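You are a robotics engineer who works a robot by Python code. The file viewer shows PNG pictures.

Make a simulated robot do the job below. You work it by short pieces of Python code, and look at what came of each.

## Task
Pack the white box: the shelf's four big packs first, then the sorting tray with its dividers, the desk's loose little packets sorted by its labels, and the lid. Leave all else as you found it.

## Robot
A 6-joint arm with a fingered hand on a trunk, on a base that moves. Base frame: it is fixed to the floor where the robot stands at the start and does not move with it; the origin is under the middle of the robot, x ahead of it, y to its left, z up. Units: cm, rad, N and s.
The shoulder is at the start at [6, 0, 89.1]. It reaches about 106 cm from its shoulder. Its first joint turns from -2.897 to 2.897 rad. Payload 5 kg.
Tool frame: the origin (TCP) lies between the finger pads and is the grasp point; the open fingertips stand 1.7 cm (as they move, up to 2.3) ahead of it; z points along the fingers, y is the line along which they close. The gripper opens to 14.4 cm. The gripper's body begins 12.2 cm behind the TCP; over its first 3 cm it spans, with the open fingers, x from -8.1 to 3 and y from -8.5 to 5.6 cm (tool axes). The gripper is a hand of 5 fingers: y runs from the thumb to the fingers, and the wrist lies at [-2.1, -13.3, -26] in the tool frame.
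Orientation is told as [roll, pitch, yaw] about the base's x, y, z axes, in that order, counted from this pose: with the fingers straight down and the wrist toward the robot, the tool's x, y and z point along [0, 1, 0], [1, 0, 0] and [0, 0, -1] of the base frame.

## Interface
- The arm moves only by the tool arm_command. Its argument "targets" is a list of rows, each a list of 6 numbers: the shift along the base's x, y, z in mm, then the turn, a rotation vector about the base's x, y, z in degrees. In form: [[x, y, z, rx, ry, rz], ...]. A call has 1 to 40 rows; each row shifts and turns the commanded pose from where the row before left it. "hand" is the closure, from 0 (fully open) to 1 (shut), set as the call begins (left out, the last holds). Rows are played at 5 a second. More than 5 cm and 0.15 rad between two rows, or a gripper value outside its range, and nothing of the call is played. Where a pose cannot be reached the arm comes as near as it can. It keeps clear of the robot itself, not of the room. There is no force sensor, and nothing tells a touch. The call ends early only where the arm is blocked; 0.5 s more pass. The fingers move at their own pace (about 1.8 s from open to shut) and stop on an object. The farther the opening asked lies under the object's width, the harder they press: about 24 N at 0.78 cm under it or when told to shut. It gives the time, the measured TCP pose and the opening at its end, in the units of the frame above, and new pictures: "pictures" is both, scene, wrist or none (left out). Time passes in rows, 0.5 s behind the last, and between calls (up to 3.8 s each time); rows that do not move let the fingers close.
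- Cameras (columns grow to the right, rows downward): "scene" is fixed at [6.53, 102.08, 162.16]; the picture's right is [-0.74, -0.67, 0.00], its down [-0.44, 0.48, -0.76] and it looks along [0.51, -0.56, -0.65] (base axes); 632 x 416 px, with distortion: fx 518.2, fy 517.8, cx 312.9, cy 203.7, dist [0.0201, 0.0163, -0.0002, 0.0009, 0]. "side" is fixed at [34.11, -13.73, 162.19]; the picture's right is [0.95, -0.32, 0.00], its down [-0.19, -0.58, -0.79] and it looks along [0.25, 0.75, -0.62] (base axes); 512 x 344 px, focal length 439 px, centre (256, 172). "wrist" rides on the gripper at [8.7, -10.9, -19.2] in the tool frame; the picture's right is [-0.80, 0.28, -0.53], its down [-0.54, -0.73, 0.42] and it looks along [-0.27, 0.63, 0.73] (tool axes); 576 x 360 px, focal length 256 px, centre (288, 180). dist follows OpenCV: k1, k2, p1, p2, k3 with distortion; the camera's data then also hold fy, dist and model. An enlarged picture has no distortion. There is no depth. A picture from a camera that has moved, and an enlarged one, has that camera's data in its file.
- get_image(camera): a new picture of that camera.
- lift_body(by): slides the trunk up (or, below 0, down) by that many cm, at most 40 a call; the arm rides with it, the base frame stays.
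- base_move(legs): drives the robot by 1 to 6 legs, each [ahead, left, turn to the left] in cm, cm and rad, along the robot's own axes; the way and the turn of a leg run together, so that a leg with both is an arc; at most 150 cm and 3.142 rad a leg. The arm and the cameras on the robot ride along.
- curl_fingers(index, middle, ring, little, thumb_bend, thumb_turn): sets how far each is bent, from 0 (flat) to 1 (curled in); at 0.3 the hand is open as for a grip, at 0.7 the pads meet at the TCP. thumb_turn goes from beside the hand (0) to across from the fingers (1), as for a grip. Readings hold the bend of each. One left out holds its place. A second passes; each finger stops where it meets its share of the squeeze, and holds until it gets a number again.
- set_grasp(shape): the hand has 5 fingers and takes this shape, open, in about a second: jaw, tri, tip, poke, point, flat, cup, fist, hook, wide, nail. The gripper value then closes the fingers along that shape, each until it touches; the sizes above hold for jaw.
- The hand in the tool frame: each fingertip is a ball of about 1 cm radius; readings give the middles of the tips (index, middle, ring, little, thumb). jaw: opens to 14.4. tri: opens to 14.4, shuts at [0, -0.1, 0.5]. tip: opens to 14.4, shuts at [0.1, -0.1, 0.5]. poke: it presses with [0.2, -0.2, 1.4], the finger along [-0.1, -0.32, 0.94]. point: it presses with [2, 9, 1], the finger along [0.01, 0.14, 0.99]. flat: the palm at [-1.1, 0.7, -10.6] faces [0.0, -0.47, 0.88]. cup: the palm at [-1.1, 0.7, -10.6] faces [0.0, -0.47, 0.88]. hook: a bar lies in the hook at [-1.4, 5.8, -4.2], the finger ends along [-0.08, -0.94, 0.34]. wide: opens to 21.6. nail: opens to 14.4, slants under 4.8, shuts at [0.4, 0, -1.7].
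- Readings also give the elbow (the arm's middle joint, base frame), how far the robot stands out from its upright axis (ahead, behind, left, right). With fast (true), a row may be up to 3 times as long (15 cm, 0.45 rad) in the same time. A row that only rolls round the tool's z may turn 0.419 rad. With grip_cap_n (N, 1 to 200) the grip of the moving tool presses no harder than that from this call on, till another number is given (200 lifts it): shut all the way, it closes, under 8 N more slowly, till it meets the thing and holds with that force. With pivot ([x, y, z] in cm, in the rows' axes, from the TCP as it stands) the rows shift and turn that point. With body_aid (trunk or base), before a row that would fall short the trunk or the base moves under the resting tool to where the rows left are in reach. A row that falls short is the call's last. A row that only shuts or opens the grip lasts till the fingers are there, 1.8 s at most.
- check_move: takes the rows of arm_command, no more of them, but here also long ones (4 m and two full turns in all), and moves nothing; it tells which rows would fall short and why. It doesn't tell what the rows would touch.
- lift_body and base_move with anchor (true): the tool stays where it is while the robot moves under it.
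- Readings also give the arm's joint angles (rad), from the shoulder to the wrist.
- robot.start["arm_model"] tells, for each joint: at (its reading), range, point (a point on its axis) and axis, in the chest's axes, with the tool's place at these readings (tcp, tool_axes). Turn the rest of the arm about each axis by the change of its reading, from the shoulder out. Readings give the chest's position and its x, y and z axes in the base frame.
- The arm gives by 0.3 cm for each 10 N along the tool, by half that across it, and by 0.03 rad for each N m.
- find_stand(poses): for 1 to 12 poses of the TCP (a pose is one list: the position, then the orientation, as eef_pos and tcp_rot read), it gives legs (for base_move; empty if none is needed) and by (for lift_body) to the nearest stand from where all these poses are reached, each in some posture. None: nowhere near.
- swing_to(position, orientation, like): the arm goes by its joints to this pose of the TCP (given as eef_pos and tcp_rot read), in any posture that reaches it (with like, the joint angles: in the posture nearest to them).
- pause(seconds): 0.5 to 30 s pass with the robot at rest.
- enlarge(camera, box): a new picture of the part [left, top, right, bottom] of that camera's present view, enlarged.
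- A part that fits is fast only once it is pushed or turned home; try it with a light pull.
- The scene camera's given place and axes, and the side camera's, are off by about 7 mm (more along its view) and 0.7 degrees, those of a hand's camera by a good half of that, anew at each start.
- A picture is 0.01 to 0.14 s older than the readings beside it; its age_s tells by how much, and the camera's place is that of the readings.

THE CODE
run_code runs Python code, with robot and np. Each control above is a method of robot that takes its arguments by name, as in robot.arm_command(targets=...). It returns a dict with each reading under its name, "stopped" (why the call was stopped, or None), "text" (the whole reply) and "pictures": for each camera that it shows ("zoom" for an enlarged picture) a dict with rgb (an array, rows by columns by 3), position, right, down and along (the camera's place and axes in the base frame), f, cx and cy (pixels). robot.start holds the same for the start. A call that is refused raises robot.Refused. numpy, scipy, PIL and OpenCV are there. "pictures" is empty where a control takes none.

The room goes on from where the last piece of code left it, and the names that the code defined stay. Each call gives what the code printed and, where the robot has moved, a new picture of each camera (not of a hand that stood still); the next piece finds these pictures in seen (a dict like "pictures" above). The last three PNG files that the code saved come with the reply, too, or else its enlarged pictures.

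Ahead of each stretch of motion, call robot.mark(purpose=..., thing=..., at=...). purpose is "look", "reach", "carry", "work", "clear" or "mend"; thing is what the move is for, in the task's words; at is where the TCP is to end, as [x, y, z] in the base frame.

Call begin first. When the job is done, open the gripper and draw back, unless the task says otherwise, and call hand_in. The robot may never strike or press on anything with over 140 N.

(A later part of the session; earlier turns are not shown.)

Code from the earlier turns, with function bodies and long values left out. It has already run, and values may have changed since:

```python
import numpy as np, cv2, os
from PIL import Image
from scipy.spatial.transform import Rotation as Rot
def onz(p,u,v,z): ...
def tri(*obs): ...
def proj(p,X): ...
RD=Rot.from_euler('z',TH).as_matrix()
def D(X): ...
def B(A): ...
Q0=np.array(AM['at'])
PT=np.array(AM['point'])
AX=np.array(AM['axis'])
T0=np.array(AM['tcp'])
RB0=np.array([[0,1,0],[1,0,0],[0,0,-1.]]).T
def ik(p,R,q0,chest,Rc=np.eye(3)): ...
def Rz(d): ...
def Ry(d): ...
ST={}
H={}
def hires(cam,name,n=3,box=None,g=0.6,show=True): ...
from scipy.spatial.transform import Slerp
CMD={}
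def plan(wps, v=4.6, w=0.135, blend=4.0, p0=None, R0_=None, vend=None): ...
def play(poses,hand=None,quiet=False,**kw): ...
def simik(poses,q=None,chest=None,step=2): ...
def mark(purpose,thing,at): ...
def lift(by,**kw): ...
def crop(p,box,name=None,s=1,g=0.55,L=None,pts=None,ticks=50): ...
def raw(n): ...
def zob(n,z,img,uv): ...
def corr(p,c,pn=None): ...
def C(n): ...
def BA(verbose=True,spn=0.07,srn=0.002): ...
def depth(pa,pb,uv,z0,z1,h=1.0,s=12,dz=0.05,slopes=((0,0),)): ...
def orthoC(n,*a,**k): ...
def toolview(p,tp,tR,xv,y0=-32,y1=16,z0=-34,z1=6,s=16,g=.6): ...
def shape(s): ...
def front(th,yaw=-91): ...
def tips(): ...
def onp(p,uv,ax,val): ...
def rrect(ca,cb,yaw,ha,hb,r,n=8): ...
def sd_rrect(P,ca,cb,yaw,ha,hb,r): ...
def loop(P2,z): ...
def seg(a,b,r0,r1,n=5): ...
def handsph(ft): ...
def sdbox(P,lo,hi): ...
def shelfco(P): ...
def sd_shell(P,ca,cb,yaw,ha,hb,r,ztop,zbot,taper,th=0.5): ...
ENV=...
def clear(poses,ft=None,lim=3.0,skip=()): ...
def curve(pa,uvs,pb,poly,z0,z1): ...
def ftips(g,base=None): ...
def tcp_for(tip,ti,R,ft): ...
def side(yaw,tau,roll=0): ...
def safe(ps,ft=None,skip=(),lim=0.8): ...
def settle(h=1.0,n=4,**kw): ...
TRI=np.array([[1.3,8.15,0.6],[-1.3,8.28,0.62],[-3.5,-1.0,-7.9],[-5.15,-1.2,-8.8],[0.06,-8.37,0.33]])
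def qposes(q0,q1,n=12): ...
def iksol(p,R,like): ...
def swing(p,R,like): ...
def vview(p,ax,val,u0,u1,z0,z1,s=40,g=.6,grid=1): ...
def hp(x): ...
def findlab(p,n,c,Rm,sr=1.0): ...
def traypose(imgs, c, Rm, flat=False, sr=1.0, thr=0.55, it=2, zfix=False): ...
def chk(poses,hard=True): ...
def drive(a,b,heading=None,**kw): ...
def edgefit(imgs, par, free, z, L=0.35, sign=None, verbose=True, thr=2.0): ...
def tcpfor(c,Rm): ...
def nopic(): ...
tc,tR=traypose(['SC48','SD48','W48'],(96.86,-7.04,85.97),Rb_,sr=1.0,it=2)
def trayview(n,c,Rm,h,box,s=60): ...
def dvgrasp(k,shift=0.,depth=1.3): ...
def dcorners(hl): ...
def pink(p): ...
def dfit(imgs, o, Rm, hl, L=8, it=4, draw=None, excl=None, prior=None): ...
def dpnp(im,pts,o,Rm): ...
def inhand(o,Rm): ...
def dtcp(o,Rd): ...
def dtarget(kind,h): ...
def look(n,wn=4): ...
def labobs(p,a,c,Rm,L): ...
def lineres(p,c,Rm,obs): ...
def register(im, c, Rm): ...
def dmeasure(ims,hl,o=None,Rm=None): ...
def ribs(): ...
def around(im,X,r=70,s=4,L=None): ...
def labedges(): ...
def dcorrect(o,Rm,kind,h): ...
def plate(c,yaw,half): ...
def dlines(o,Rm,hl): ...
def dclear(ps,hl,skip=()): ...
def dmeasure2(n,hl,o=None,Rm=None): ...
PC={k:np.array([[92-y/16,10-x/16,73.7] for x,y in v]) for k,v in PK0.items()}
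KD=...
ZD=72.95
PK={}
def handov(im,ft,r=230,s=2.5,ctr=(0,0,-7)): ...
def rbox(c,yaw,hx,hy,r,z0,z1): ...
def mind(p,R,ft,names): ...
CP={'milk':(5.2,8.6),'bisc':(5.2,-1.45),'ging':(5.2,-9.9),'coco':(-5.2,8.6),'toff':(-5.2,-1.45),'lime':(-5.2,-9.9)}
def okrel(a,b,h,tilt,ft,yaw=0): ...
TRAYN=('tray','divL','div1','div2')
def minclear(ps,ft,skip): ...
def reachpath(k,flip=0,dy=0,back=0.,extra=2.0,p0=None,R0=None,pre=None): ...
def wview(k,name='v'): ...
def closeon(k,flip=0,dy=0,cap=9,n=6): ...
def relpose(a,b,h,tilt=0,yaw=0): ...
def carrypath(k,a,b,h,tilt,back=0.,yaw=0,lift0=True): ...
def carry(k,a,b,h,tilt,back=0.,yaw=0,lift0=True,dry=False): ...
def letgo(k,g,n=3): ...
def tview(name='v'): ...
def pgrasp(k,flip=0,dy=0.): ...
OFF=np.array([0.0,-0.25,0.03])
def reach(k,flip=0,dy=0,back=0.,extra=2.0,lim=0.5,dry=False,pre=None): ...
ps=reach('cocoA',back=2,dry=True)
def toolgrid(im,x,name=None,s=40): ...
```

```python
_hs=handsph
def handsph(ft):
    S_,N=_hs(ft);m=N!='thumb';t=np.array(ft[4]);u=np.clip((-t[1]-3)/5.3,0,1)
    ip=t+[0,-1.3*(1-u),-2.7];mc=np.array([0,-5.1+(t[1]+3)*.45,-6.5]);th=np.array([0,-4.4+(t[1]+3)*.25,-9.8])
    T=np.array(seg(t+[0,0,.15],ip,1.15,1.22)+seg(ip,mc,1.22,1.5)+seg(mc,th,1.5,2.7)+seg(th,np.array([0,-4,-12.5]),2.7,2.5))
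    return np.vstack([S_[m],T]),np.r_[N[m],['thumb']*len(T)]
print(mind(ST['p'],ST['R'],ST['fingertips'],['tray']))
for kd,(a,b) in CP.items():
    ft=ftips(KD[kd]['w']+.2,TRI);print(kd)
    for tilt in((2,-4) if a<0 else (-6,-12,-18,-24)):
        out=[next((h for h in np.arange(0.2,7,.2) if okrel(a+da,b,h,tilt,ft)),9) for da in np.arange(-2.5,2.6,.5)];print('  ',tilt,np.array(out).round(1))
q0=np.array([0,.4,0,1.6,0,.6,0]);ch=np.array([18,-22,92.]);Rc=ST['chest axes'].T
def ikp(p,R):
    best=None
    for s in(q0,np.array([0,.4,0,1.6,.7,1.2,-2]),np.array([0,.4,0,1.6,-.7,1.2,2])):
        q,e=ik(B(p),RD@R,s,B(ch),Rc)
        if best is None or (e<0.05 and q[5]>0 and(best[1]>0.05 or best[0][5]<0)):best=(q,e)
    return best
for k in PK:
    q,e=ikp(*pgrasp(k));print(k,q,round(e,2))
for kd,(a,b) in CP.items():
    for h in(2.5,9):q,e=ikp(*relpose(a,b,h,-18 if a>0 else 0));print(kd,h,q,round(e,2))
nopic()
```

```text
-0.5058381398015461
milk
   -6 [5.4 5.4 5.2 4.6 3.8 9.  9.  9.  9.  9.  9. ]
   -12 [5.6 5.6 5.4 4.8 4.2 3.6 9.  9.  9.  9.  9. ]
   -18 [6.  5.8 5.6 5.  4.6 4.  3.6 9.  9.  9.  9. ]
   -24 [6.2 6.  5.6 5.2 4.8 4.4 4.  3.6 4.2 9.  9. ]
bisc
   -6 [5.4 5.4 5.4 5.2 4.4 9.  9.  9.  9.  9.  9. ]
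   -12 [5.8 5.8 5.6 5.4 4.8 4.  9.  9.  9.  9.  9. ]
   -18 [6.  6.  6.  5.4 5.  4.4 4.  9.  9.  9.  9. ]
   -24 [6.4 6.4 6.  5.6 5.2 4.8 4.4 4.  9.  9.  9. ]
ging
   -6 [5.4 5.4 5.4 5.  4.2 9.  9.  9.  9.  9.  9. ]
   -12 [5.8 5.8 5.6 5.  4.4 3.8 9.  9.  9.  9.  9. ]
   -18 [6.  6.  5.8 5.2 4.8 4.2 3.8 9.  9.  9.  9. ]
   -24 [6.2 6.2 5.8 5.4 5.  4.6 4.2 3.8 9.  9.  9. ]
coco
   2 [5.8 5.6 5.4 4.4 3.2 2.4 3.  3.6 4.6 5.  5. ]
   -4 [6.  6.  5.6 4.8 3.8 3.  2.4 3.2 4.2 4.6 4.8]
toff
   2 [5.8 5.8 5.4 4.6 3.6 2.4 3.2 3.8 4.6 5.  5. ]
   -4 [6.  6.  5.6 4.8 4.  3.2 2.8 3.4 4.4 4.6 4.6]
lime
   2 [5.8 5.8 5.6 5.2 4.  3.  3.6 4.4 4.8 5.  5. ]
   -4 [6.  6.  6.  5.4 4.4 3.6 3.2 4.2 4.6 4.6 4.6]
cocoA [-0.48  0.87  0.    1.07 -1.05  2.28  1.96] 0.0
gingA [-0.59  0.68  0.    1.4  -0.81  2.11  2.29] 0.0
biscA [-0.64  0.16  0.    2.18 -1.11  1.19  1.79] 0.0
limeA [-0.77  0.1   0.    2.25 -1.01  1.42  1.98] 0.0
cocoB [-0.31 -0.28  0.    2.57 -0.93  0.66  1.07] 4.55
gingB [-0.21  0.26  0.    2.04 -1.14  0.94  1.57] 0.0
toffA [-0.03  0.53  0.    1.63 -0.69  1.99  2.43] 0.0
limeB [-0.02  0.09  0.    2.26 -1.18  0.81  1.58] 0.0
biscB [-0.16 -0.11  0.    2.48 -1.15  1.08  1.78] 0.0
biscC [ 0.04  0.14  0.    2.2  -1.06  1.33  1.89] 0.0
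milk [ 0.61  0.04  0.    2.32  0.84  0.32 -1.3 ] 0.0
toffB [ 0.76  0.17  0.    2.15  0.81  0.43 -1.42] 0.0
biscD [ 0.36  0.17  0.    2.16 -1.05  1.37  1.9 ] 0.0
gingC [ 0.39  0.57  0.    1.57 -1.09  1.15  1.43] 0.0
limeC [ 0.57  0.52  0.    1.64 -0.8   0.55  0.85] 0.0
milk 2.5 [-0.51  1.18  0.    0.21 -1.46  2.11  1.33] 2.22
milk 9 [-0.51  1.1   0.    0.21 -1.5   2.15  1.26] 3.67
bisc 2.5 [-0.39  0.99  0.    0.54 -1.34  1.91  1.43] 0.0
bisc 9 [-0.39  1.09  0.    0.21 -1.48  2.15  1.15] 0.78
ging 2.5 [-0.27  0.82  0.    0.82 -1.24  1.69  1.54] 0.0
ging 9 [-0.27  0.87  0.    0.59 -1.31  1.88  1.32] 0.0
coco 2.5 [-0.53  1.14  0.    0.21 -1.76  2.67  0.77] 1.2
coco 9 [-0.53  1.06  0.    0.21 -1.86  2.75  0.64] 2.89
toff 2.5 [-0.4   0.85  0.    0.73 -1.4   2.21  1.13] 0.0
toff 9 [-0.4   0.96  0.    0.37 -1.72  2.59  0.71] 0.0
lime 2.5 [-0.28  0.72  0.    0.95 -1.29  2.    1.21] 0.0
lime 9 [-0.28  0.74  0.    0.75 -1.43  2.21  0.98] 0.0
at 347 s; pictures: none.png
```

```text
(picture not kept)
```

```python
_TA=np.array(robot.start['arm_model']['tool_axes']).T
def fk(q):
    R=np.eye(3);t=np.zeros(3);pts=[]
    for i in range(7):
        pts.append(R@PT[i]+t)
        if i==2: continue
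        a=AX[i]/np.linalg.norm(AX[i]);Ri=Rot.from_rotvec(a*(q[i]-Q0[i])).as_matrix()
        t=t+R@(PT[i]-Ri@PT[i]);R=R@Ri
    return R@T0+t,R@_TA,np.array(pts)
a_,b_,_=fk(ST['joint angles']);print(D(ST['chest position']+ST['chest axes'].T@a_),ST['p'],Rot.from_matrix(RD.T@ST['chest axes'].T@b_@ST['R'].T).as_rotvec(degrees=True))
for chs in([18,-22,92.],[19,-20,88.]):
    ch=np.array(chs);print(chs)
    for k in PK:
        q,e=ikp(*pgrasp(k));print(k,q,round(e,2))
    for kd,(a,b) in CP.items():
        for h in(3.5,9):q,e=ikp(*relpose(a,b,h,-20 if a>0 else 2));print(kd,h,q,round(e,2))
nopic()
```

```text
[92.11  1.32 90.19] [92.08  1.37 90.1 ] [-0.01 -0.    0.01]
[18, -22, 92.0]
cocoA [-0.58  0.37  0.    1.87 -1.11  1.05  1.56] 0.0
gingA [-0.78  0.28  0.    2.01 -1.1   1.22  1.74] 0.0
biscA [-0.18 -0.05  0.    2.42  0.86  0.35 -1.35] 0.0
limeA [-0.41 -0.26  0.    2.57 -0.33  0.32  0.25] 3.03
cocoB [ 0.28 -0.08  0.    2.44  0.54  1.08 -2.38] 0.0
gingB [ 0.21  0.24  0.    2.07  0.76  0.65 -1.69] 0.0
toffA [-0.27  0.18  0.    2.14 -1.08  1.28  1.84] 0.0
limeB [ 0.46  0.14  0.    2.19  0.75  0.76 -1.91] 0.0
biscB [ 0.49 -0.22  0.    2.57  0.81  0.59 -1.68] 0.89
biscC [ 0.46 -0.2   0.    2.56  0.45  0.19 -0.65] 0.0
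milk [ 0.69  0.48  0.    1.7   0.12  1.57 -2.75] 0.0
toffB [ 0.8   0.63  0.    1.47  0.02  1.72 -2.82] 0.0
biscD [ 0.74 -0.19  0.    2.56  0.14  0.16 -0.25] 0.0
gingC [ 0.72  0.47  0.    1.72  0.58  0.6  -1.32] 0.0
limeC [ 0.83  0.82  0.    1.14  0.33  1.32 -2.01] 0.0
milk 3.5 [-0.37  0.5   0.    1.43 -1.11  0.44  1.05] 0.0
milk 9 [-0.37  0.47  0.    1.35 -0.92  0.52  0.8 ] 0.0
bisc 3.5 [-0.21  0.42  0.    1.55 -0.94  0.27  0.9 ] 0.0
bisc 9 [-0.21  0.38  0.    1.47 -0.68  0.37  0.57] 0.0
ging 3.5 [-0.06  0.39  0.    1.59 -0.4   0.16  0.35] 0.0
ging 9 [-0.06  0.35  0.    1.51 -0.27  0.29  0.14] 0.0
coco 3.5 [-0.38  0.42  0.    1.39 -0.56  0.88  0.32] 0.0
coco 9 [-0.38  0.4   0.    1.27 -0.57  1.03  0.22] 0.0
toff 3.5 [-0.21  0.33  0.    1.51 -0.41  0.79  0.12] 0.0
toff 9 [-0.21  0.31  0.    1.4  -0.42  0.94  0.04] 0.0
lime 3.5 [-0.06  0.3   0.    1.55 -0.25  0.75 -0.1 ] 0.0
lime 9 [-0.06  0.28  0.    1.44 -0.29  0.9  -0.16] 0.0
[19, -20, 88.0]
cocoA [-0.56  0.27  0.    1.91 -1.09  1.09  1.47] 0.0
gingA [-0.77  0.16  0.    2.04 -1.09  1.28  1.65] 0.0
biscA [-0.12 -0.17  0.    2.42  0.62  0.48 -1.2 ] 0.0
limeA [-0.34 -0.42  0.    2.57 -0.2   0.49 -0.02] 2.87
cocoB [ 0.35 -0.17  0.    2.42  0.42  1.23 -2.36] 0.0
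gingB [ 0.26  0.16  0.    2.05  0.63  0.75 -1.64] 0.0
toffA [-0.23  0.08  0.    2.15 -1.08  1.34  1.72] 0.0
limeB [ 0.51  0.08  0.    2.15  0.62  0.87 -1.86] 0.0
biscB [ 0.57 -0.33  0.    2.55  0.65  0.72 -1.63] 0.0
biscC [ 0.54 -0.29  0.    2.52  0.33  0.36 -0.66] 0.0
milk [ 0.73  0.45  0.    1.65  0.04  1.69 -2.78] 0.0
toffB [ 0.83  0.6   0.    1.4  -0.06  1.84 -2.86] 0.0
biscD [ 0.82 -0.26  0.    2.5   0.17  0.32 -0.42] 0.0
gingC [ 0.76  0.44  0.    1.66  0.48  0.7  -1.28] 0.0
limeC [ 0.86  0.81  0.    1.06  0.26  1.44 -2.01] 0.0
milk 3.5 [-0.35  0.43  0.    1.44 -0.96  0.46  0.87] 0.0
milk 9 [-0.35  0.4   0.    1.34 -0.81  0.56  0.64] 0.0
bisc 3.5 [-0.18  0.35  0.    1.55 -0.68  0.3   0.6 ] 0.0
bisc 9 [-0.18  0.33  0.    1.45 -0.53  0.43  0.37] 0.0
ging 3.5 [-0.03  0.33  0.    1.58 -0.15  0.24  0.04] 0.0
ging 9 [-0.03  0.3   0.    1.48 -0.15  0.38 -0.03] 0.0
coco 3.5 [-0.36  0.35  0.    1.38 -0.54  0.95  0.23] 0.0
coco 9 [-0.36  0.35  0.    1.24 -0.56  1.11  0.14] 0.0
toff 3.5 [-0.18  0.27  0.    1.48 -0.39  0.87  0.03] 0.0
toff 9 [-0.18  0.27  0.    1.36 -0.42  1.03 -0.04] 0.0
lime 3.5 [-0.03  0.25  0.    1.52 -0.24  0.85 -0.19] 0.0
lime 9 [-0.03  0.24  0.    1.39 -0.29  1.01 -0.24] 0.0
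at 347 s; pictures: none.png
```

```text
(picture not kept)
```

```python
PK.pop('cocoB',None)
T_=[(k,*pgrasp(k)) for k in PK]+[(k+'^',pgrasp(k)[0]+[0,0,12],pgrasp(k)[1]) for k in PK]+[(kd+str(h),*relpose(a,b,h,-20 if a>0 else 2)) for kd,(a,b) in CP.items() for h in(3.5,9)]
for chs in([13,-22,90.],[13,-26,90.],[15,-25,86.],[11,-24,88.],[14,-25,84.]):
    ch=np.array(chs);Q=[(n,)+ikp(p,R) for n,p,R in T_]
    print(chs,'err',[(n,round(e,1)) for n,q,e in Q if e>.05],'J4',min((round(q[3],2),n) for n,q,e in Q),max((round(q[3],2),n) for n,q,e in Q),'J6',sorted((round(q[5],2),n) for n,q,e in Q)[:3],'J7',min((round(q[6],2),n) for n,q,e in Q))
nopic()
```

```text
[13, -22, 90.0] err [] J4 (np.float64(0.64), 'limeC^') (np.float64(2.54), 'limeA') J6 [(np.float64(0.23), 'biscC'), (np.float64(0.23), 'biscD'), (np.float64(0.24), 'limeA')] J7 (np.float64(-2.79), 'toffB^')
[13, -26, 90.0] err [] J4 (np.float64(0.87), 'coco9') (np.float64(2.5), 'limeA') J6 [(np.float64(0.23), 'biscC'), (np.float64(0.27), 'biscD'), (np.float64(0.27), 'limeA')] J7 (np.float64(-2.72), 'toffB')
[15, -25, 86.0] err [] J4 (np.float64(0.84), 'limeC^') (np.float64(2.51), 'limeA') J6 [(np.float64(0.36), 'ging3.5'), (np.float64(0.38), 'biscC'), (np.float64(0.39), 'biscD')] J7 (np.float64(-2.78), 'toffB^')
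[11, -24, 88.0] err [] J4 (np.float64(0.55), 'limeC^') (np.float64(2.45), 'limeA') J6 [(np.float64(0.3), 'biscC'), (np.float64(0.31), 'limeA'), (np.float64(0.32), 'biscD')] J7 (np.float64(-2.74), 'toffB^')
[14, -25, 84.0] err [] J4 (np.float64(0.7), 'limeC^') (np.float64(2.46), 'limeA') J6 [(np.float64(0.43), 'ging3.5'), (np.float64(0.44), 'biscC'), (np.float64(0.46), 'biscD')] J7 (np.float64(-2.78), 'toffB^')
at 347 s; pictures: none.png
```

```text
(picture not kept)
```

```python
p,R=pgrasp('toffA');p0=CMD['p'].copy()
ps=plan([(p0+[.4,0,6.5],RB0),((84,-1,100),Rz(-25)@RB0),((p[0]+6.5,p[1]+19.5,100.5),R)],blend=5)
print(minclear(ps,ftips(5.2,TRI),()));simik(ps,step=1);chk(ps)
play(ps[:2],quiet=True)
mark('reach','toffee packet',p)
play(ps[2:],hand=1-5.2/14.4)
drive(14.5,-25);lift(86-ST['chest position'][2]);print(ST['chest position'],ST['p'],p)
hires('scene','SCp',n=6,box=(222,78,327,178),show=False);hires('side','SDp',n=6,box=(390,215,512,344),show=False)
Image.fromarray(np.hstack([around(im,tc+[0,3,2],r=300,s=1.1) for im in('SCp','SDp')])).save('v2.png');wview('toffA')
```

```text
{'box': (1.2, 0), 'tray': (-0.2, 0), 'divL': (0.3, 0)}
ik err 0.0 maxstep [0.03 0.07 0.   0.1  0.17 0.19 0.24] 
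 end [-0.32  0.1   0.    1.84 -1.14  1.68  1.46] min [-0.32  0.03  0.    1.78 -1.14  0.27  0.13] max [-0.11  0.27  0.    1.93 -0.3   1.68  1.46]
every row is in reach
t 351.5 p [ 75.12  -4.37 100.43] err [ 0.04 -0.24 -0.07] rerr [-0.37 -0.15 -0.06] open 5.21 q [-0.31  0.1   0.    1.84 -1.15  1.68  1.47] chest [ 20.95  -5.46 103.04] stopped None
t 353.2 p [ 68.76 -24.04 100.43] err [0. 0. 0.] rerr [0. 0. 0.] open 5.21 q [-0.31  0.1   0.    1.84 -1.15  1.68  1.46] chest [ 14.54 -25.34 103.1 ] stopped None
[ 14.65 -25.28   0.  ] 0.327
t 355.9 p [ 68.75 -24.16  83.39] err [0. 0. 0.] rerr [0. 0. 0.] open 5.21 q [-0.31  0.1   0.    1.84 -1.15  1.68  1.46] chest [ 14.56 -25.51  85.85] stopped None
[ 22.07 -19.38  85.85] [ 68.75 -24.16  83.39] [ 68.58 -23.63  74.8 ]
Traceback (most recent call last):
  File "code151", line 9, in <module>
    Image.fromarray(np.hstack([around(im,tc+[0,3,2],r=300,s=1.1) for im in('SCp','SDp')])).save('v2.png');wview('toffA')
                    ~~~~~~~~~^^^^^^^^^^^^^^^^^^^^^^^^^^^^^^^^^^^^^^^^^^^^^^^^^^^^^^^^^^^^
ValueError: all the input array dimensions except for the concatenation axis must match exactly, but along dimension 0, the array at index 0 has size 1 and the array at index 1 has size 660
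at 356 s; pictures: scene, wrist, side, 1350_zoom.png, 1351_zoom.png, 1352_zoom.png
```

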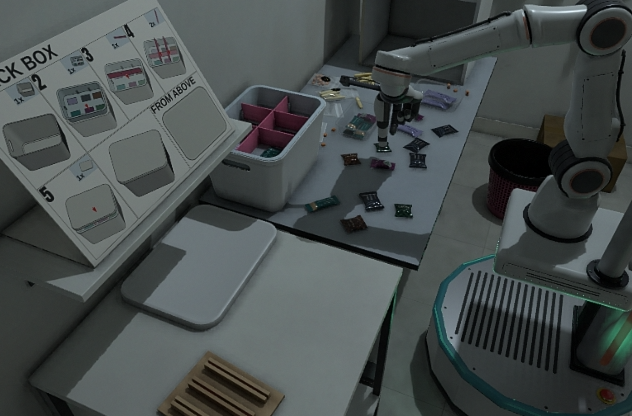

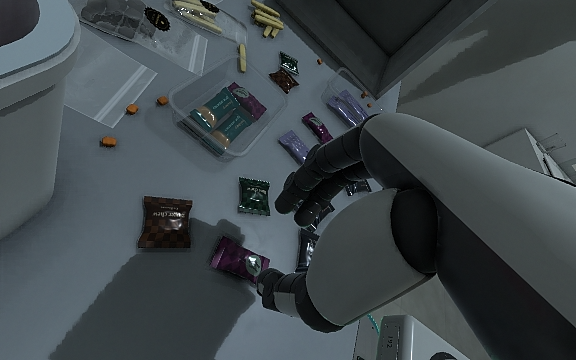

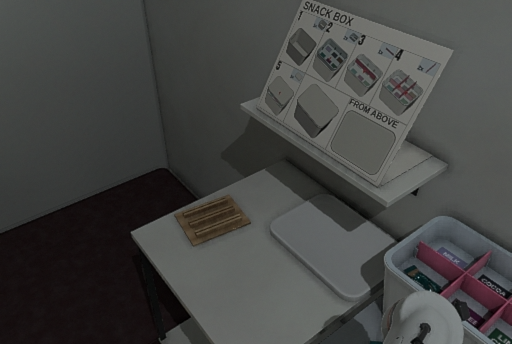

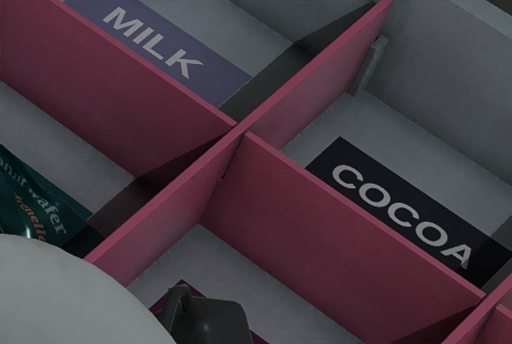

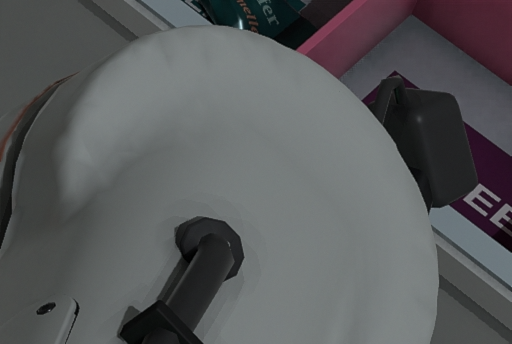

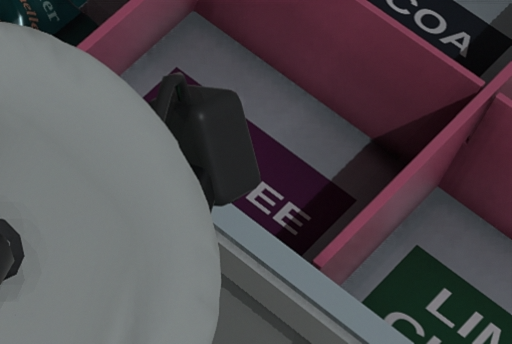

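```python
hires('wrist','W70',n=4,box=(100,40,400,300),show=False)
def outl(k):
    P=PK[k];Q=Rz(P['yaw']);K=[P['c']+Q@[x*P['sw']/2,y*P['l']/2,0] for x,y in((1,1),(1,-1),(-1,-1),(-1,1))];return [(K[i],K[(i+1)%4]) for i in range(4)]
p=C('W70');crop(p,(0,0,p['rgb'].shape[1],p['rgb'].shape[0]),'v',s=1,L=sum([outl(k) for k in PK],[]));None
```

```text
at 356 s; pictures: v.png
```

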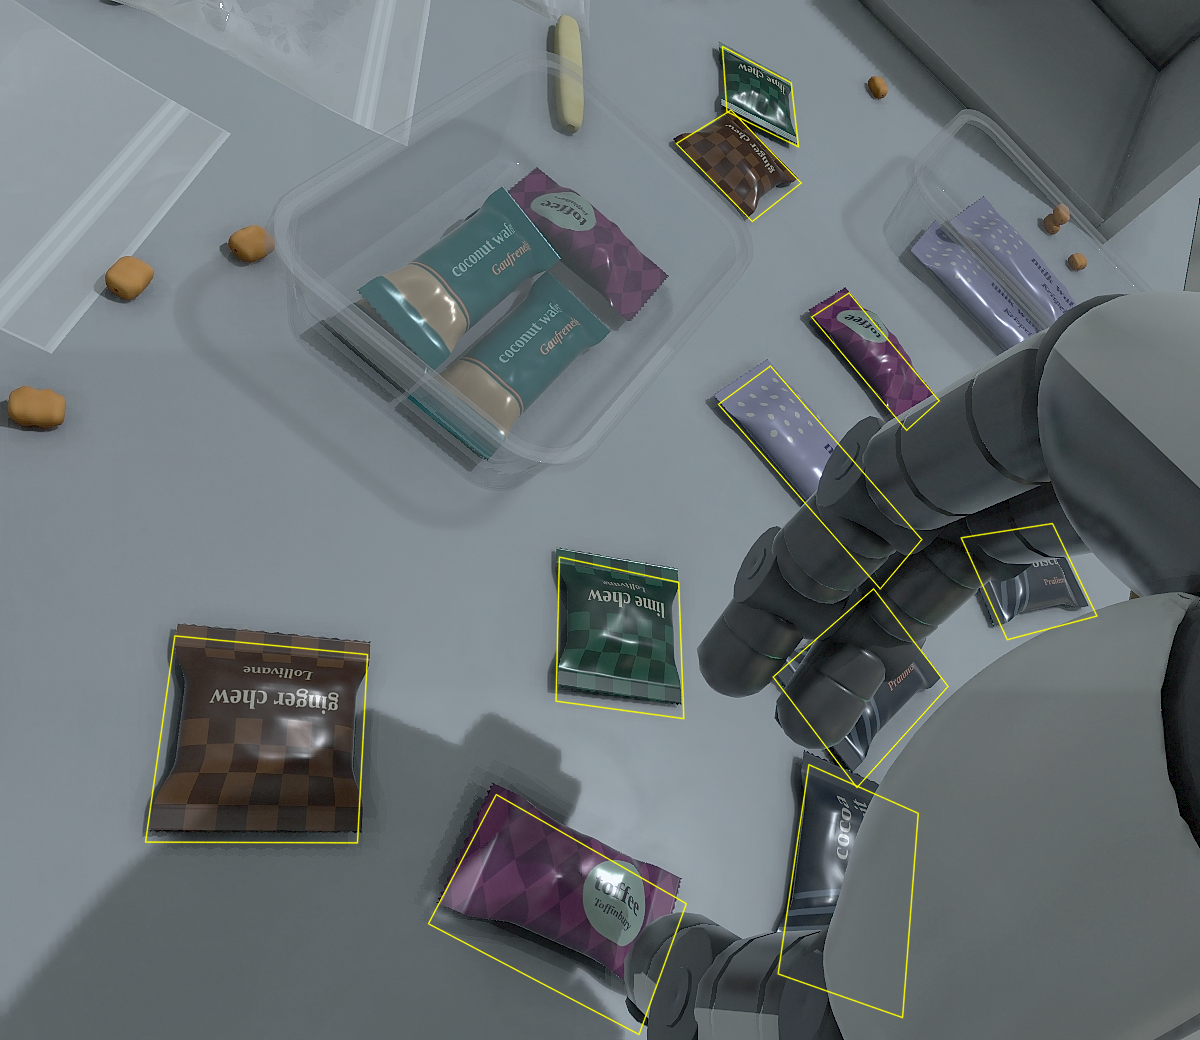

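```python
q=H['v']
obs={'gingB':[(153,830),(362,832),(371,641),(178,624)],'limeB':[(556,689),(682,706),(679,566),(556,548)],'toffA':[(440,897),(492,786),(683,876),(622,980)]}
for k,U in obs.items():
    for (u,v),X in zip(U,PC[k]):
        uv=proj(C('SC66'),X)[0];x,r=tri((q,u,v),(C('SC66'),*uv));print(k,x,r,onz(q,u,v,ZD+PK[k]['t']/2)[:2])
    print(np.mean([onz(q,u,v,ZD+PK[k]['t']/2) for u,v in U],0)-PK[k]['c'])
hires('scene','SC70',n=6,box=(330,40,440,180),show=False)
p=C('SC70');crop(p,(0,0,p['rgb'].shape[1],p['rgb'].shape[0]),'v2',s=1,pts=tips());None
```

```text
gingB [ 78.72 -19.82  73.27] [0.04, 0.04] [ 78.66 -19.76]
gingB [ 74.57 -22.47  73.31] [0.03, 0.03] [ 74.56 -22.41]
gingB [ 77.6  -27.21  73.14] [0.02, 0.02] [ 77.56 -27.03]
gingB [ 81.71 -24.42  73.19] [0.03, 0.03] [ 81.68 -24.27]
[ 0.1  -0.33  0.  ]
limeB [ 72.19 -29.49  73.2 ] [0.01, 0.01] [ 72.26 -29.25]
limeB [ 68.26 -31.75  73.24] [0.03, 0.03] [ 68.35 -31.52]
limeB [ 70.86 -36.54  73.16] [0.04, 0.04] [ 70.92 -36.21]
limeB [ 74.79 -34.02  73.01] [0.03, 0.03] [ 74.85 -33.56]
[ 0.24 -0.37  0.  ]
toffA [ 71.86 -22.16  73.24] [0.08, 0.08] [ 71.88 -22.02]
toffA [ 72.28 -25.47  73.66] [0.02, 0.02] [ 72.33 -25.37]
toffA [ 65.59 -26.78  73.15] [0.02, 0.02] [ 65.83 -26.47]
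toffA [ 65.52 -23.41  72.52] [0.19, 0.19] [ 66.18 -22.84]
[ 0.48 -0.63  0.  ]
at 356 s; pictures: v2.png
```

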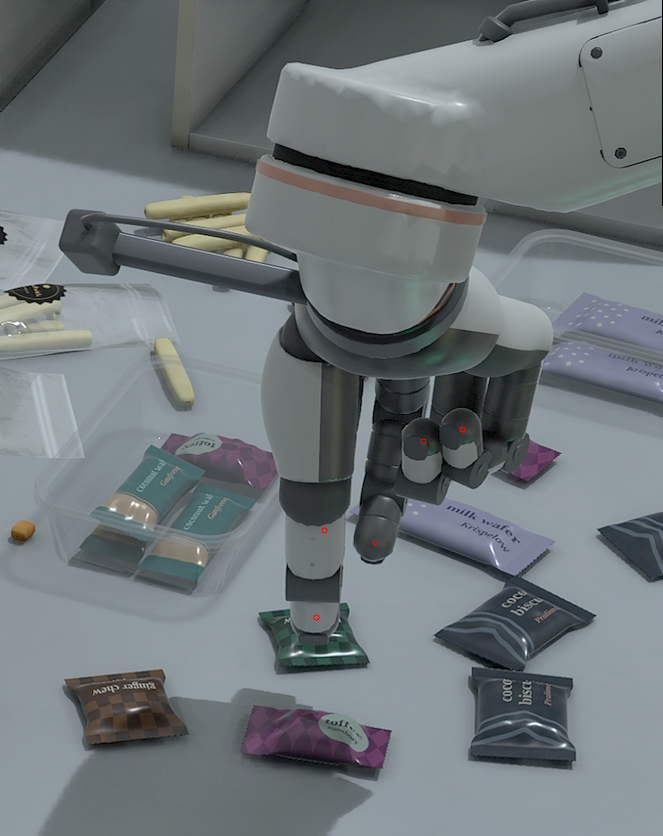

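```python
def setpk(k,c=None,yaw=None):
    P=PK[k]
    if c is not None:P['c']=np.array(c,float)
    if yaw is not None:P['yaw']=yaw
    ENV['p_'+k]=plate(P['c'],P['yaw'],(P['sw']/2-.15,P['l']/2,P['t']/2))
for k in PK:setpk(k,PK[k]['c']+([.25,-.72,0] if k[:4]=='toff' else [.12,-.38,0]))
p,R=pgrasp('toffA');ps=plan([(p+[0,0,4],R),(p,R)],vend=.7,v=3.5);print(minclear(ps,ST['fingertips'],('desk','p_toffA')))
play(ps);print(ST['p']-p,tips()[[0,1,4],2]);wview('toffA','v0')
def pinch(k,sq=1.5,n=4):
    play([(CMD['p'],CMD['R'])]*n,hand=1-(PK[k]['w']-sq)/14.4,grip_cap_n=9);print(ST['fingertips'][[0,1,4]].tolist())
pinch('toffA');wview('toffA','v1')
```

```text
{'p_limeB': (1.0, 5)}
t 358.1 p [ 68.88 -24.49  74.79] err [ 0.05 -0.14 -0.01] rerr [-0.05  0.11  0.12] open 5.22 q [-0.3   0.19  0.    1.95 -1.09  1.47  1.66] chest [ 14.57 -25.51  85.84] stopped None
[ 0.05 -0.14 -0.01] [74.27 74.16 74.37]
t 359.8 p [ 68.88 -24.49  74.79] err [ 0.05 -0.14 -0.01] rerr [-0.05  0.11  0.12] open 1.51 q [-0.3   0.19  0.    1.95 -1.09  1.47  1.66] chest [ 14.56 -25.51  85.84] stopped None
[[1.19, 1.6, 0.38], [-1.26, 1.2, 0.47], [0.08, -1.29, 0.44]]
at 360 s; pictures: scene, wrist, side, v0.png, v1.png
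```

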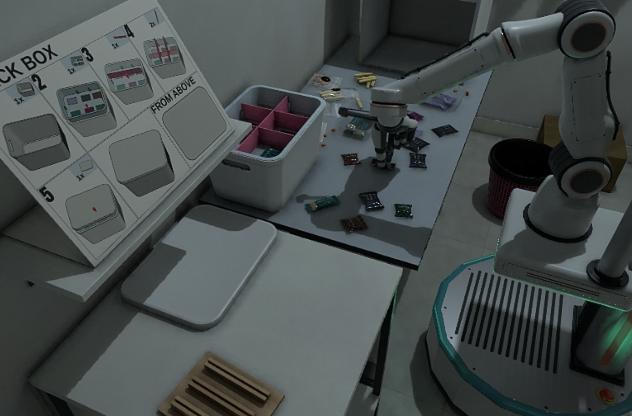

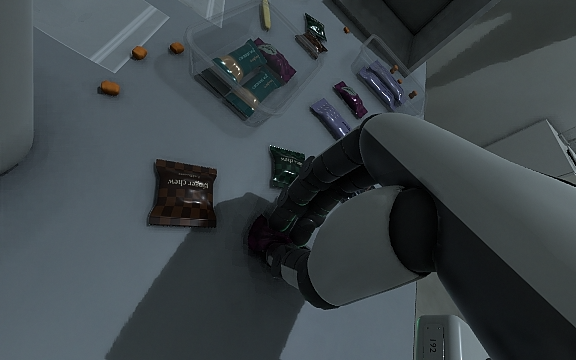

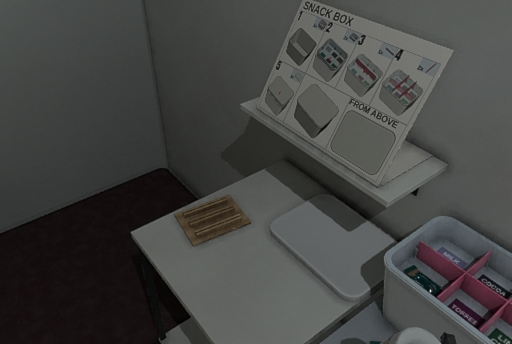

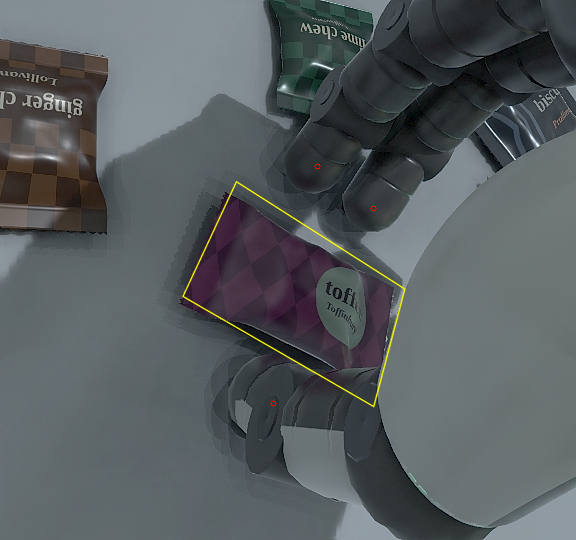

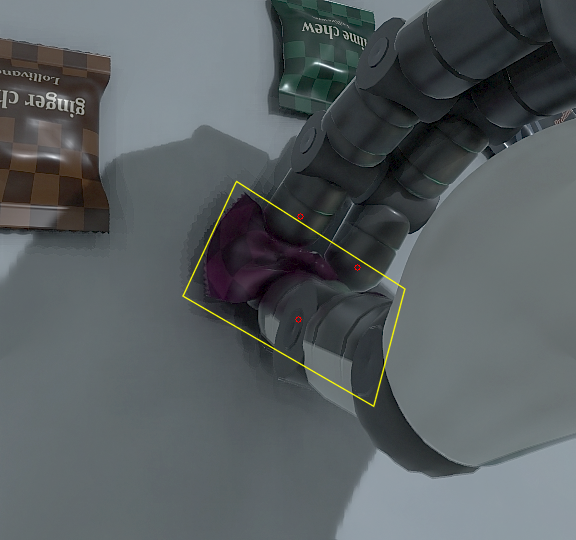

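```python
carry('toffA',-5.2,-1.45,2.4,2);tview();print(ST['text'] if 'text' in ST else ST.keys())
```

```text
toffA 18 {'tray': (1.5, 17), 'divL': (1.1, 17), 'div2': (1.9, 17)}
every row is in reach
t 364.2 p [92.1  -8.42 90.02] err [ 0.16  0.03 -0.01] rerr [0.06 0.11 0.08] open 1.6 q [-0.26  0.45  0.    1.22 -0.46  0.99  0.07] chest [ 14.59 -25.5   85.85] stopped None
[[1.11, 1.79, 0.62], [-1.27, 1.73, 0.58], [-0.02, -2.01, 0.45]]
dict_keys(['eef_pos', 'tcp_rot', 'opening', 'joint angles', 'chest position', 'chest axes', 'fingertips', 'bend', 'robot x, y, heading', 'elbow', 'clock', 'trunk travel left (down, up)', 'p', 'R'])
at 364 s; pictures: scene, wrist, side, v.png
```

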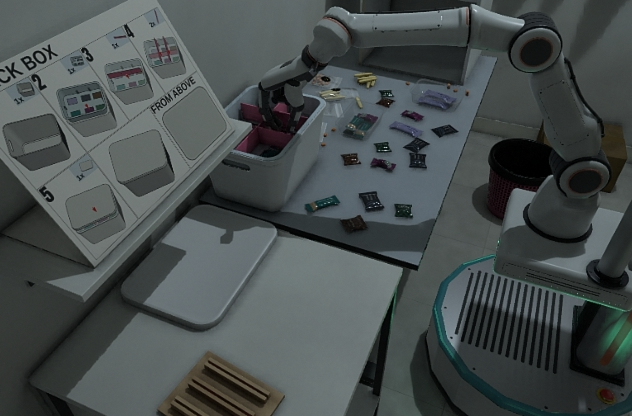

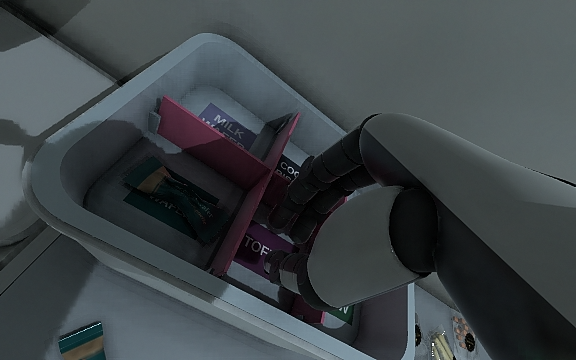

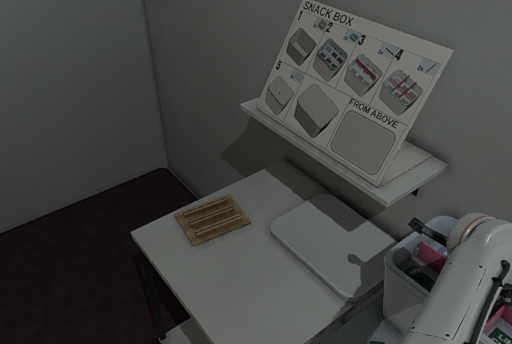

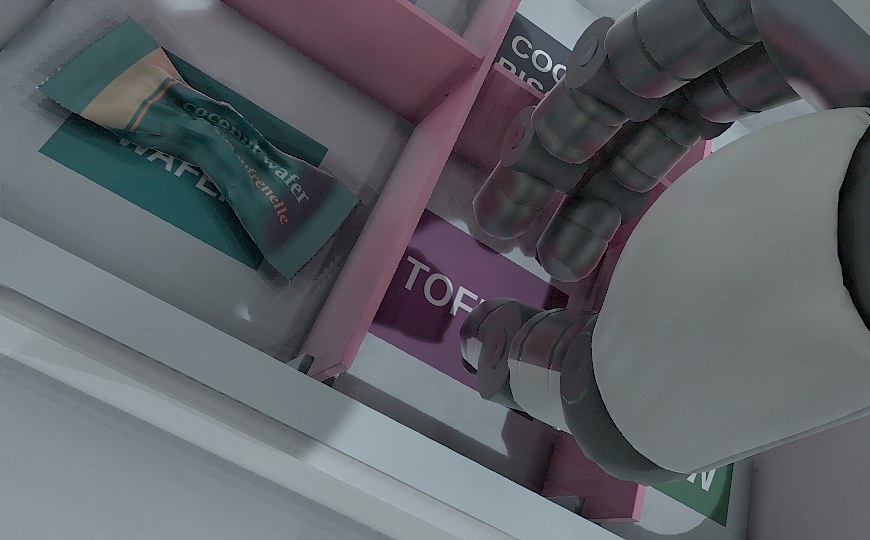

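```python
def deskmap(n,name='pk',s=16):
    hires('scene',n,n=6,box=(295,60,480,250),show=False);im=orthoC(n,48,92,-72,10,73.6,s=s,grid=5)
    for k in PK:
        if 'p_'+k in ENV:
            for A,Bq in outl(k):cv2.line(im,(int((10-A[1])*s),int((92-A[0])*s)),(int((10-Bq[1])*s),int((92-Bq[0])*s)),(255,255,0),1)
    Image.fromarray(im).save(name+'.png')
deskmap('SC71');Image.fromarray(around('SC71',PK['toffA']['c'],r=120,s=4)).save('v.png')
```

```text
at 364 s; pictures: pk.png, v.png
```

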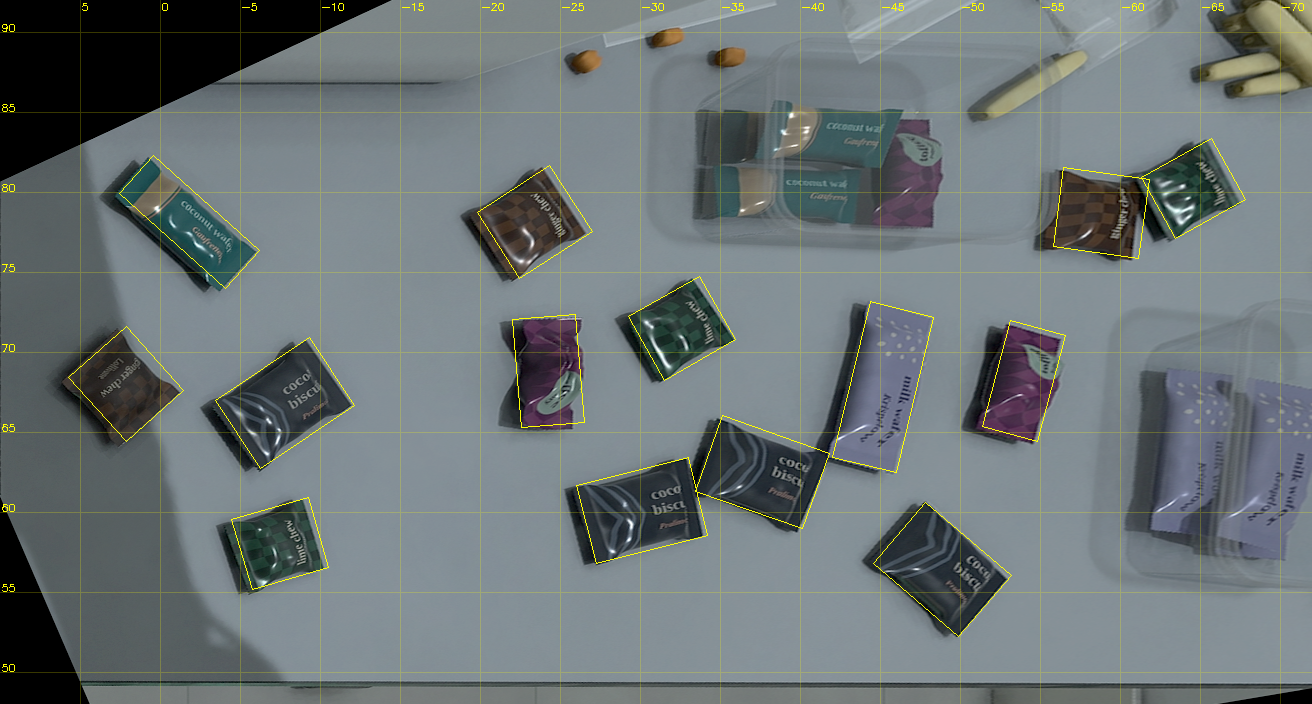

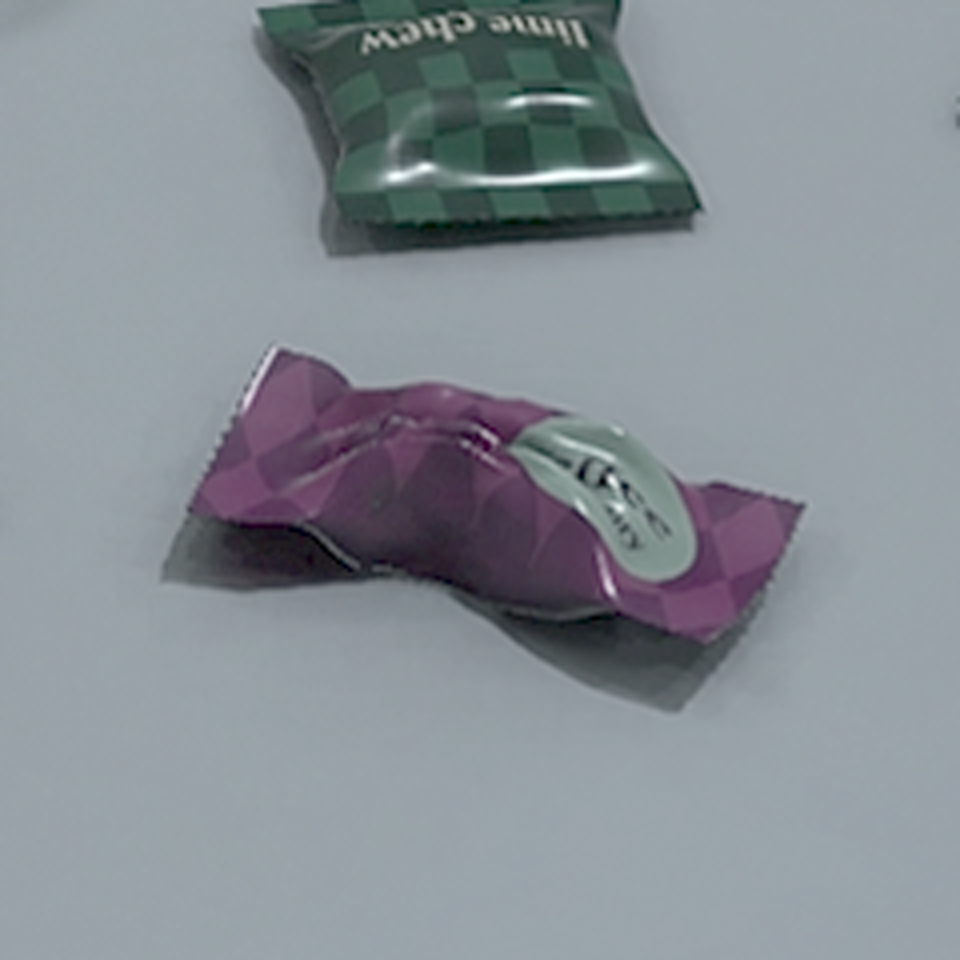

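```python
OFF=np.array([0.08,-0.08,0.0])
setpk('toffA',[68.7,-24.15,73.85],-87)
def reach(k,flip=0,dy=0,back=0.,extra=1.8,lim=0.5,dry=False,pre=None,purpose='reach'):
    ps,p,R=reachpath(k,flip,dy,back,pre=pre);g=PK[k]['w']+extra
    n=next(i for i,(q,_) in enumerate(ps) if q[2]>94.0)+1 if CMD['p'][0]>84 and CMD['p'][2]<93 else 0
    r=minclear(ps[n:],ftips(g,TRI),('desk','p_'+k));r0=minclear(ps[:n],ST['fingertips'],('desk',));print(k,len(ps),n,r0,r)
    bad={m:v for m,v in r.items() if v[0]<lim};assert not bad,bad
    assert all(v[0]>-.1 for v in r0.values()),r0
    chk(ps)
    if dry:return ps
    ps=[(q-OFF*min(1,(i+1)/len(ps)*1.5),Q) for i,(q,Q) in enumerate(ps)]
    if purpose!='reach':mark(purpose,PK[k]['name']+' packet',p)
    if n: play(ps[:n],quiet=True)
    mark(purpose,PK[k]['name']+' packet',p)
    play(ps[n:],hand=1-g/14.4);print('off target',ST['p']-p,tips()[[0,1,4],2])
def pinch(k,cap=3,n=7):
    play([(CMD['p'],CMD['R'])]*n,hand=1,grip_cap_n=cap);print(ST['fingertips'][[0,1,4]].tolist())
reach('toffA',extra=1.5,purpose='mend');wview('toffA','v0')
pinch('toffA');wview('toffA','v1')
```

```text
toffA 18 2 {'tray': (1.6, 0), 'divL': (1.9, 0)} {'p_limeB': (1.2, 15)}
every row is in reach
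t 368.6 p [ 68.59 -24.18  74.82] err [-0.04 -0.03  0.02] rerr [-0.14 -0.24  0.05] open 4.53 q [-0.31  0.2   0.    1.95 -1.09  1.49  1.69] chest [ 14.56 -25.51  85.85] stopped None
off target [-0.12  0.05  0.02] [74.17 74.17 74.48]
t 371.5 p [ 68.56 -23.9   74.73] err [-0.06  0.25 -0.07] rerr [-0.14 -0.29  0.05] open 0.0 q [-0.31  0.19  0.    1.95 -1.08  1.49  1.69] chest [ 14.55 -25.51  85.85] stopped None
[[1.29, 0.48, 0.57], [-1.23, 0.71, 0.57], [0.02, -1.4, 0.56]]
at 372 s; pictures: scene, wrist, side, v0.png, v1.png
```

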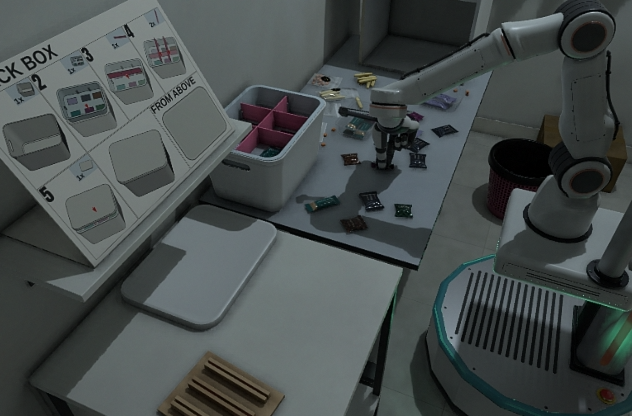

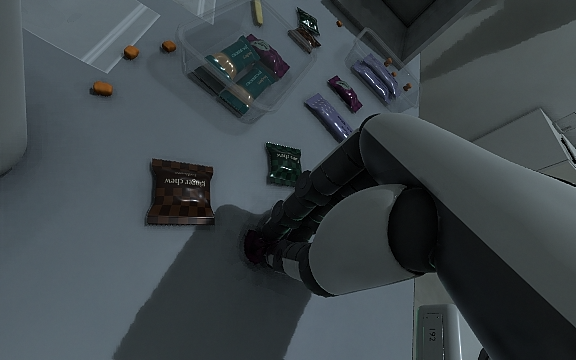

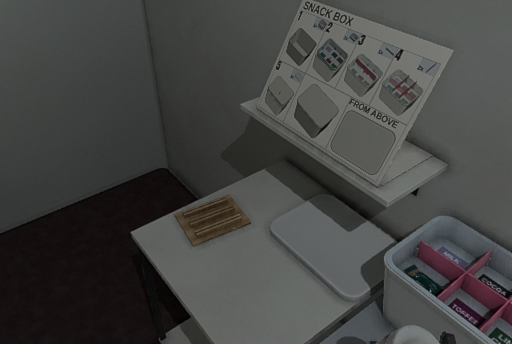

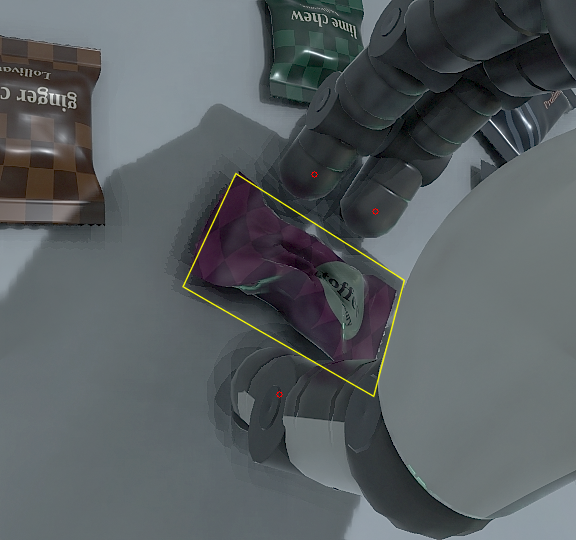

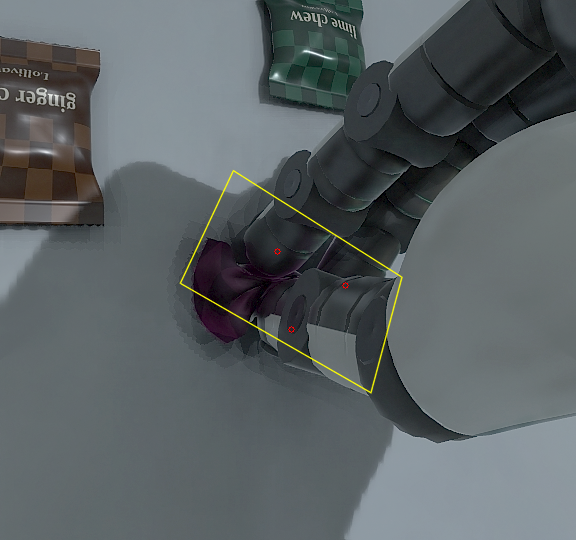

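```python
def liftoff(k):
    p0=CMD['p'].copy();R=CMD['R'].copy()
    mark('carry',PK[k]['name']+' packet',tc+[*CP[k[:4]],4])
    play([(p0+[0,0,d],R) for d in(.4,1.2,2.6,4.2)]);print(ST['fingertips'][[0,1,4]].tolist());wview(k,'v1')
liftoff('toffA')
hires('scene','SCp',n=6,box=(335,110,440,179),show=False);Image.fromarray(around('SCp',ST['p'],r=120,s=3)).save('v.png')
```

```text
t 372.9 p [ 68.49 -23.97  78.91] err [-0.14  0.18 -0.09] rerr [-0.14 -0.29  0.05] open 0.0 q [-0.31  0.14  0.    1.9  -1.11  1.59  1.59] chest [ 14.56 -25.51  85.84] stopped None
[[1.29, 0.48, 0.57], [-1.23, 0.71, 0.57], [0.0, -1.23, 0.51]]
at 373 s; pictures: scene, wrist, side, v1.png, v.png
```

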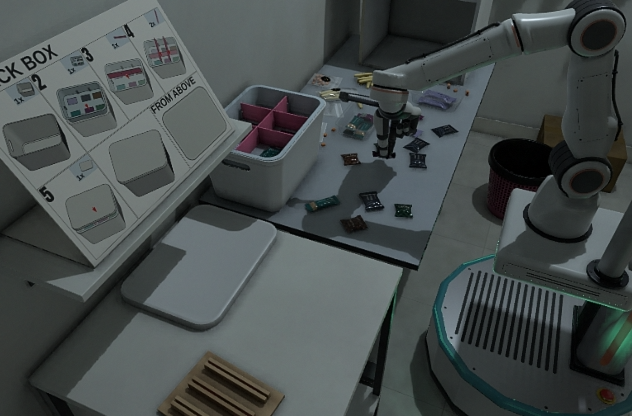

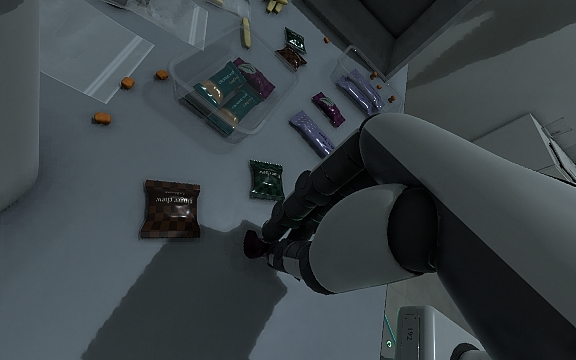

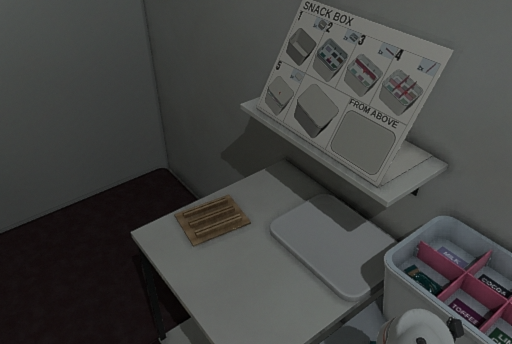

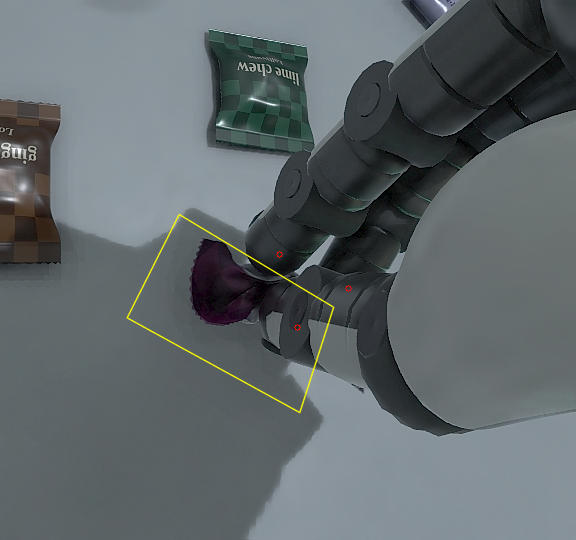

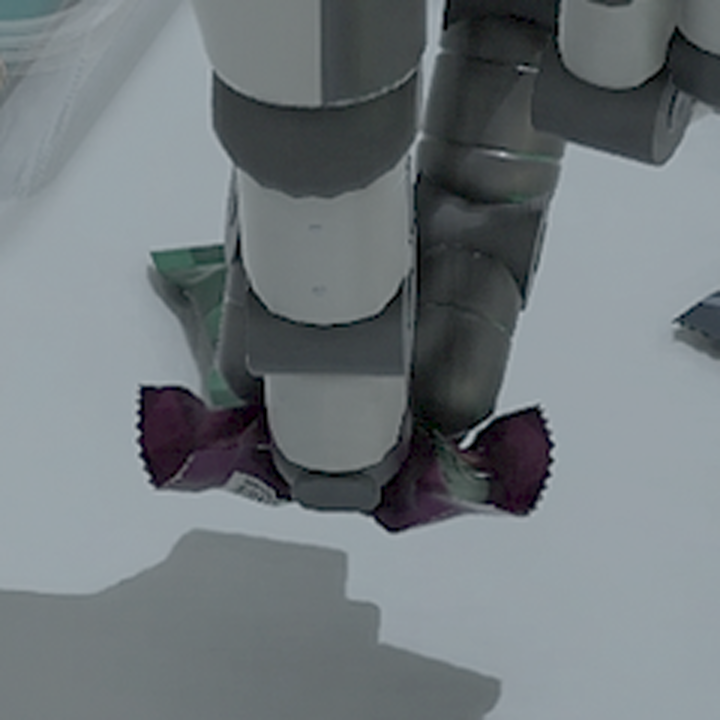

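```python
def relpose(a,b,h,tilt=0,yaw=0):
    R=Rz(yaw)@Ry(tilt-2)@RB0;return tc+[a,b,h+1.58]-R@[0,-.08,0],R
carry('toffA',-5.3,-1.45,2.4,2,lift0=False);tview('v0')
letgo('toffA',3.2,n=3);tview('v1')
```

```text
toffA 17 {'tray': (1.4, 16), 'div1': (2.0, 16), 'divL': (1.7, 16), 'div2': (2.0, 16)}
every row is in reach
t 377.2 p [91.91 -8.43 89.89] err [ 0.08  0.02 -0.14] rerr [0.   0.   0.08] open 0.0 q [-0.26  0.44  0.    1.23 -0.47  0.99  0.07] chest [ 14.62 -25.5   85.84] stopped None
[[1.42, 0.6, 0.6], [-1.21, 0.64, 0.58], [-0.07, -1.2, 0.59]]
t 378.9 p [91.87 -8.47 89.82] err [ 0.03 -0.02 -0.21] rerr [-0.06 -0.06  0.02] open 3.2 q [-0.26  0.44  0.    1.24 -0.47  0.99  0.07] chest [ 14.58 -25.5   85.84] stopped None
at 379 s; pictures: scene, wrist, side, v0.png, v1.png
```

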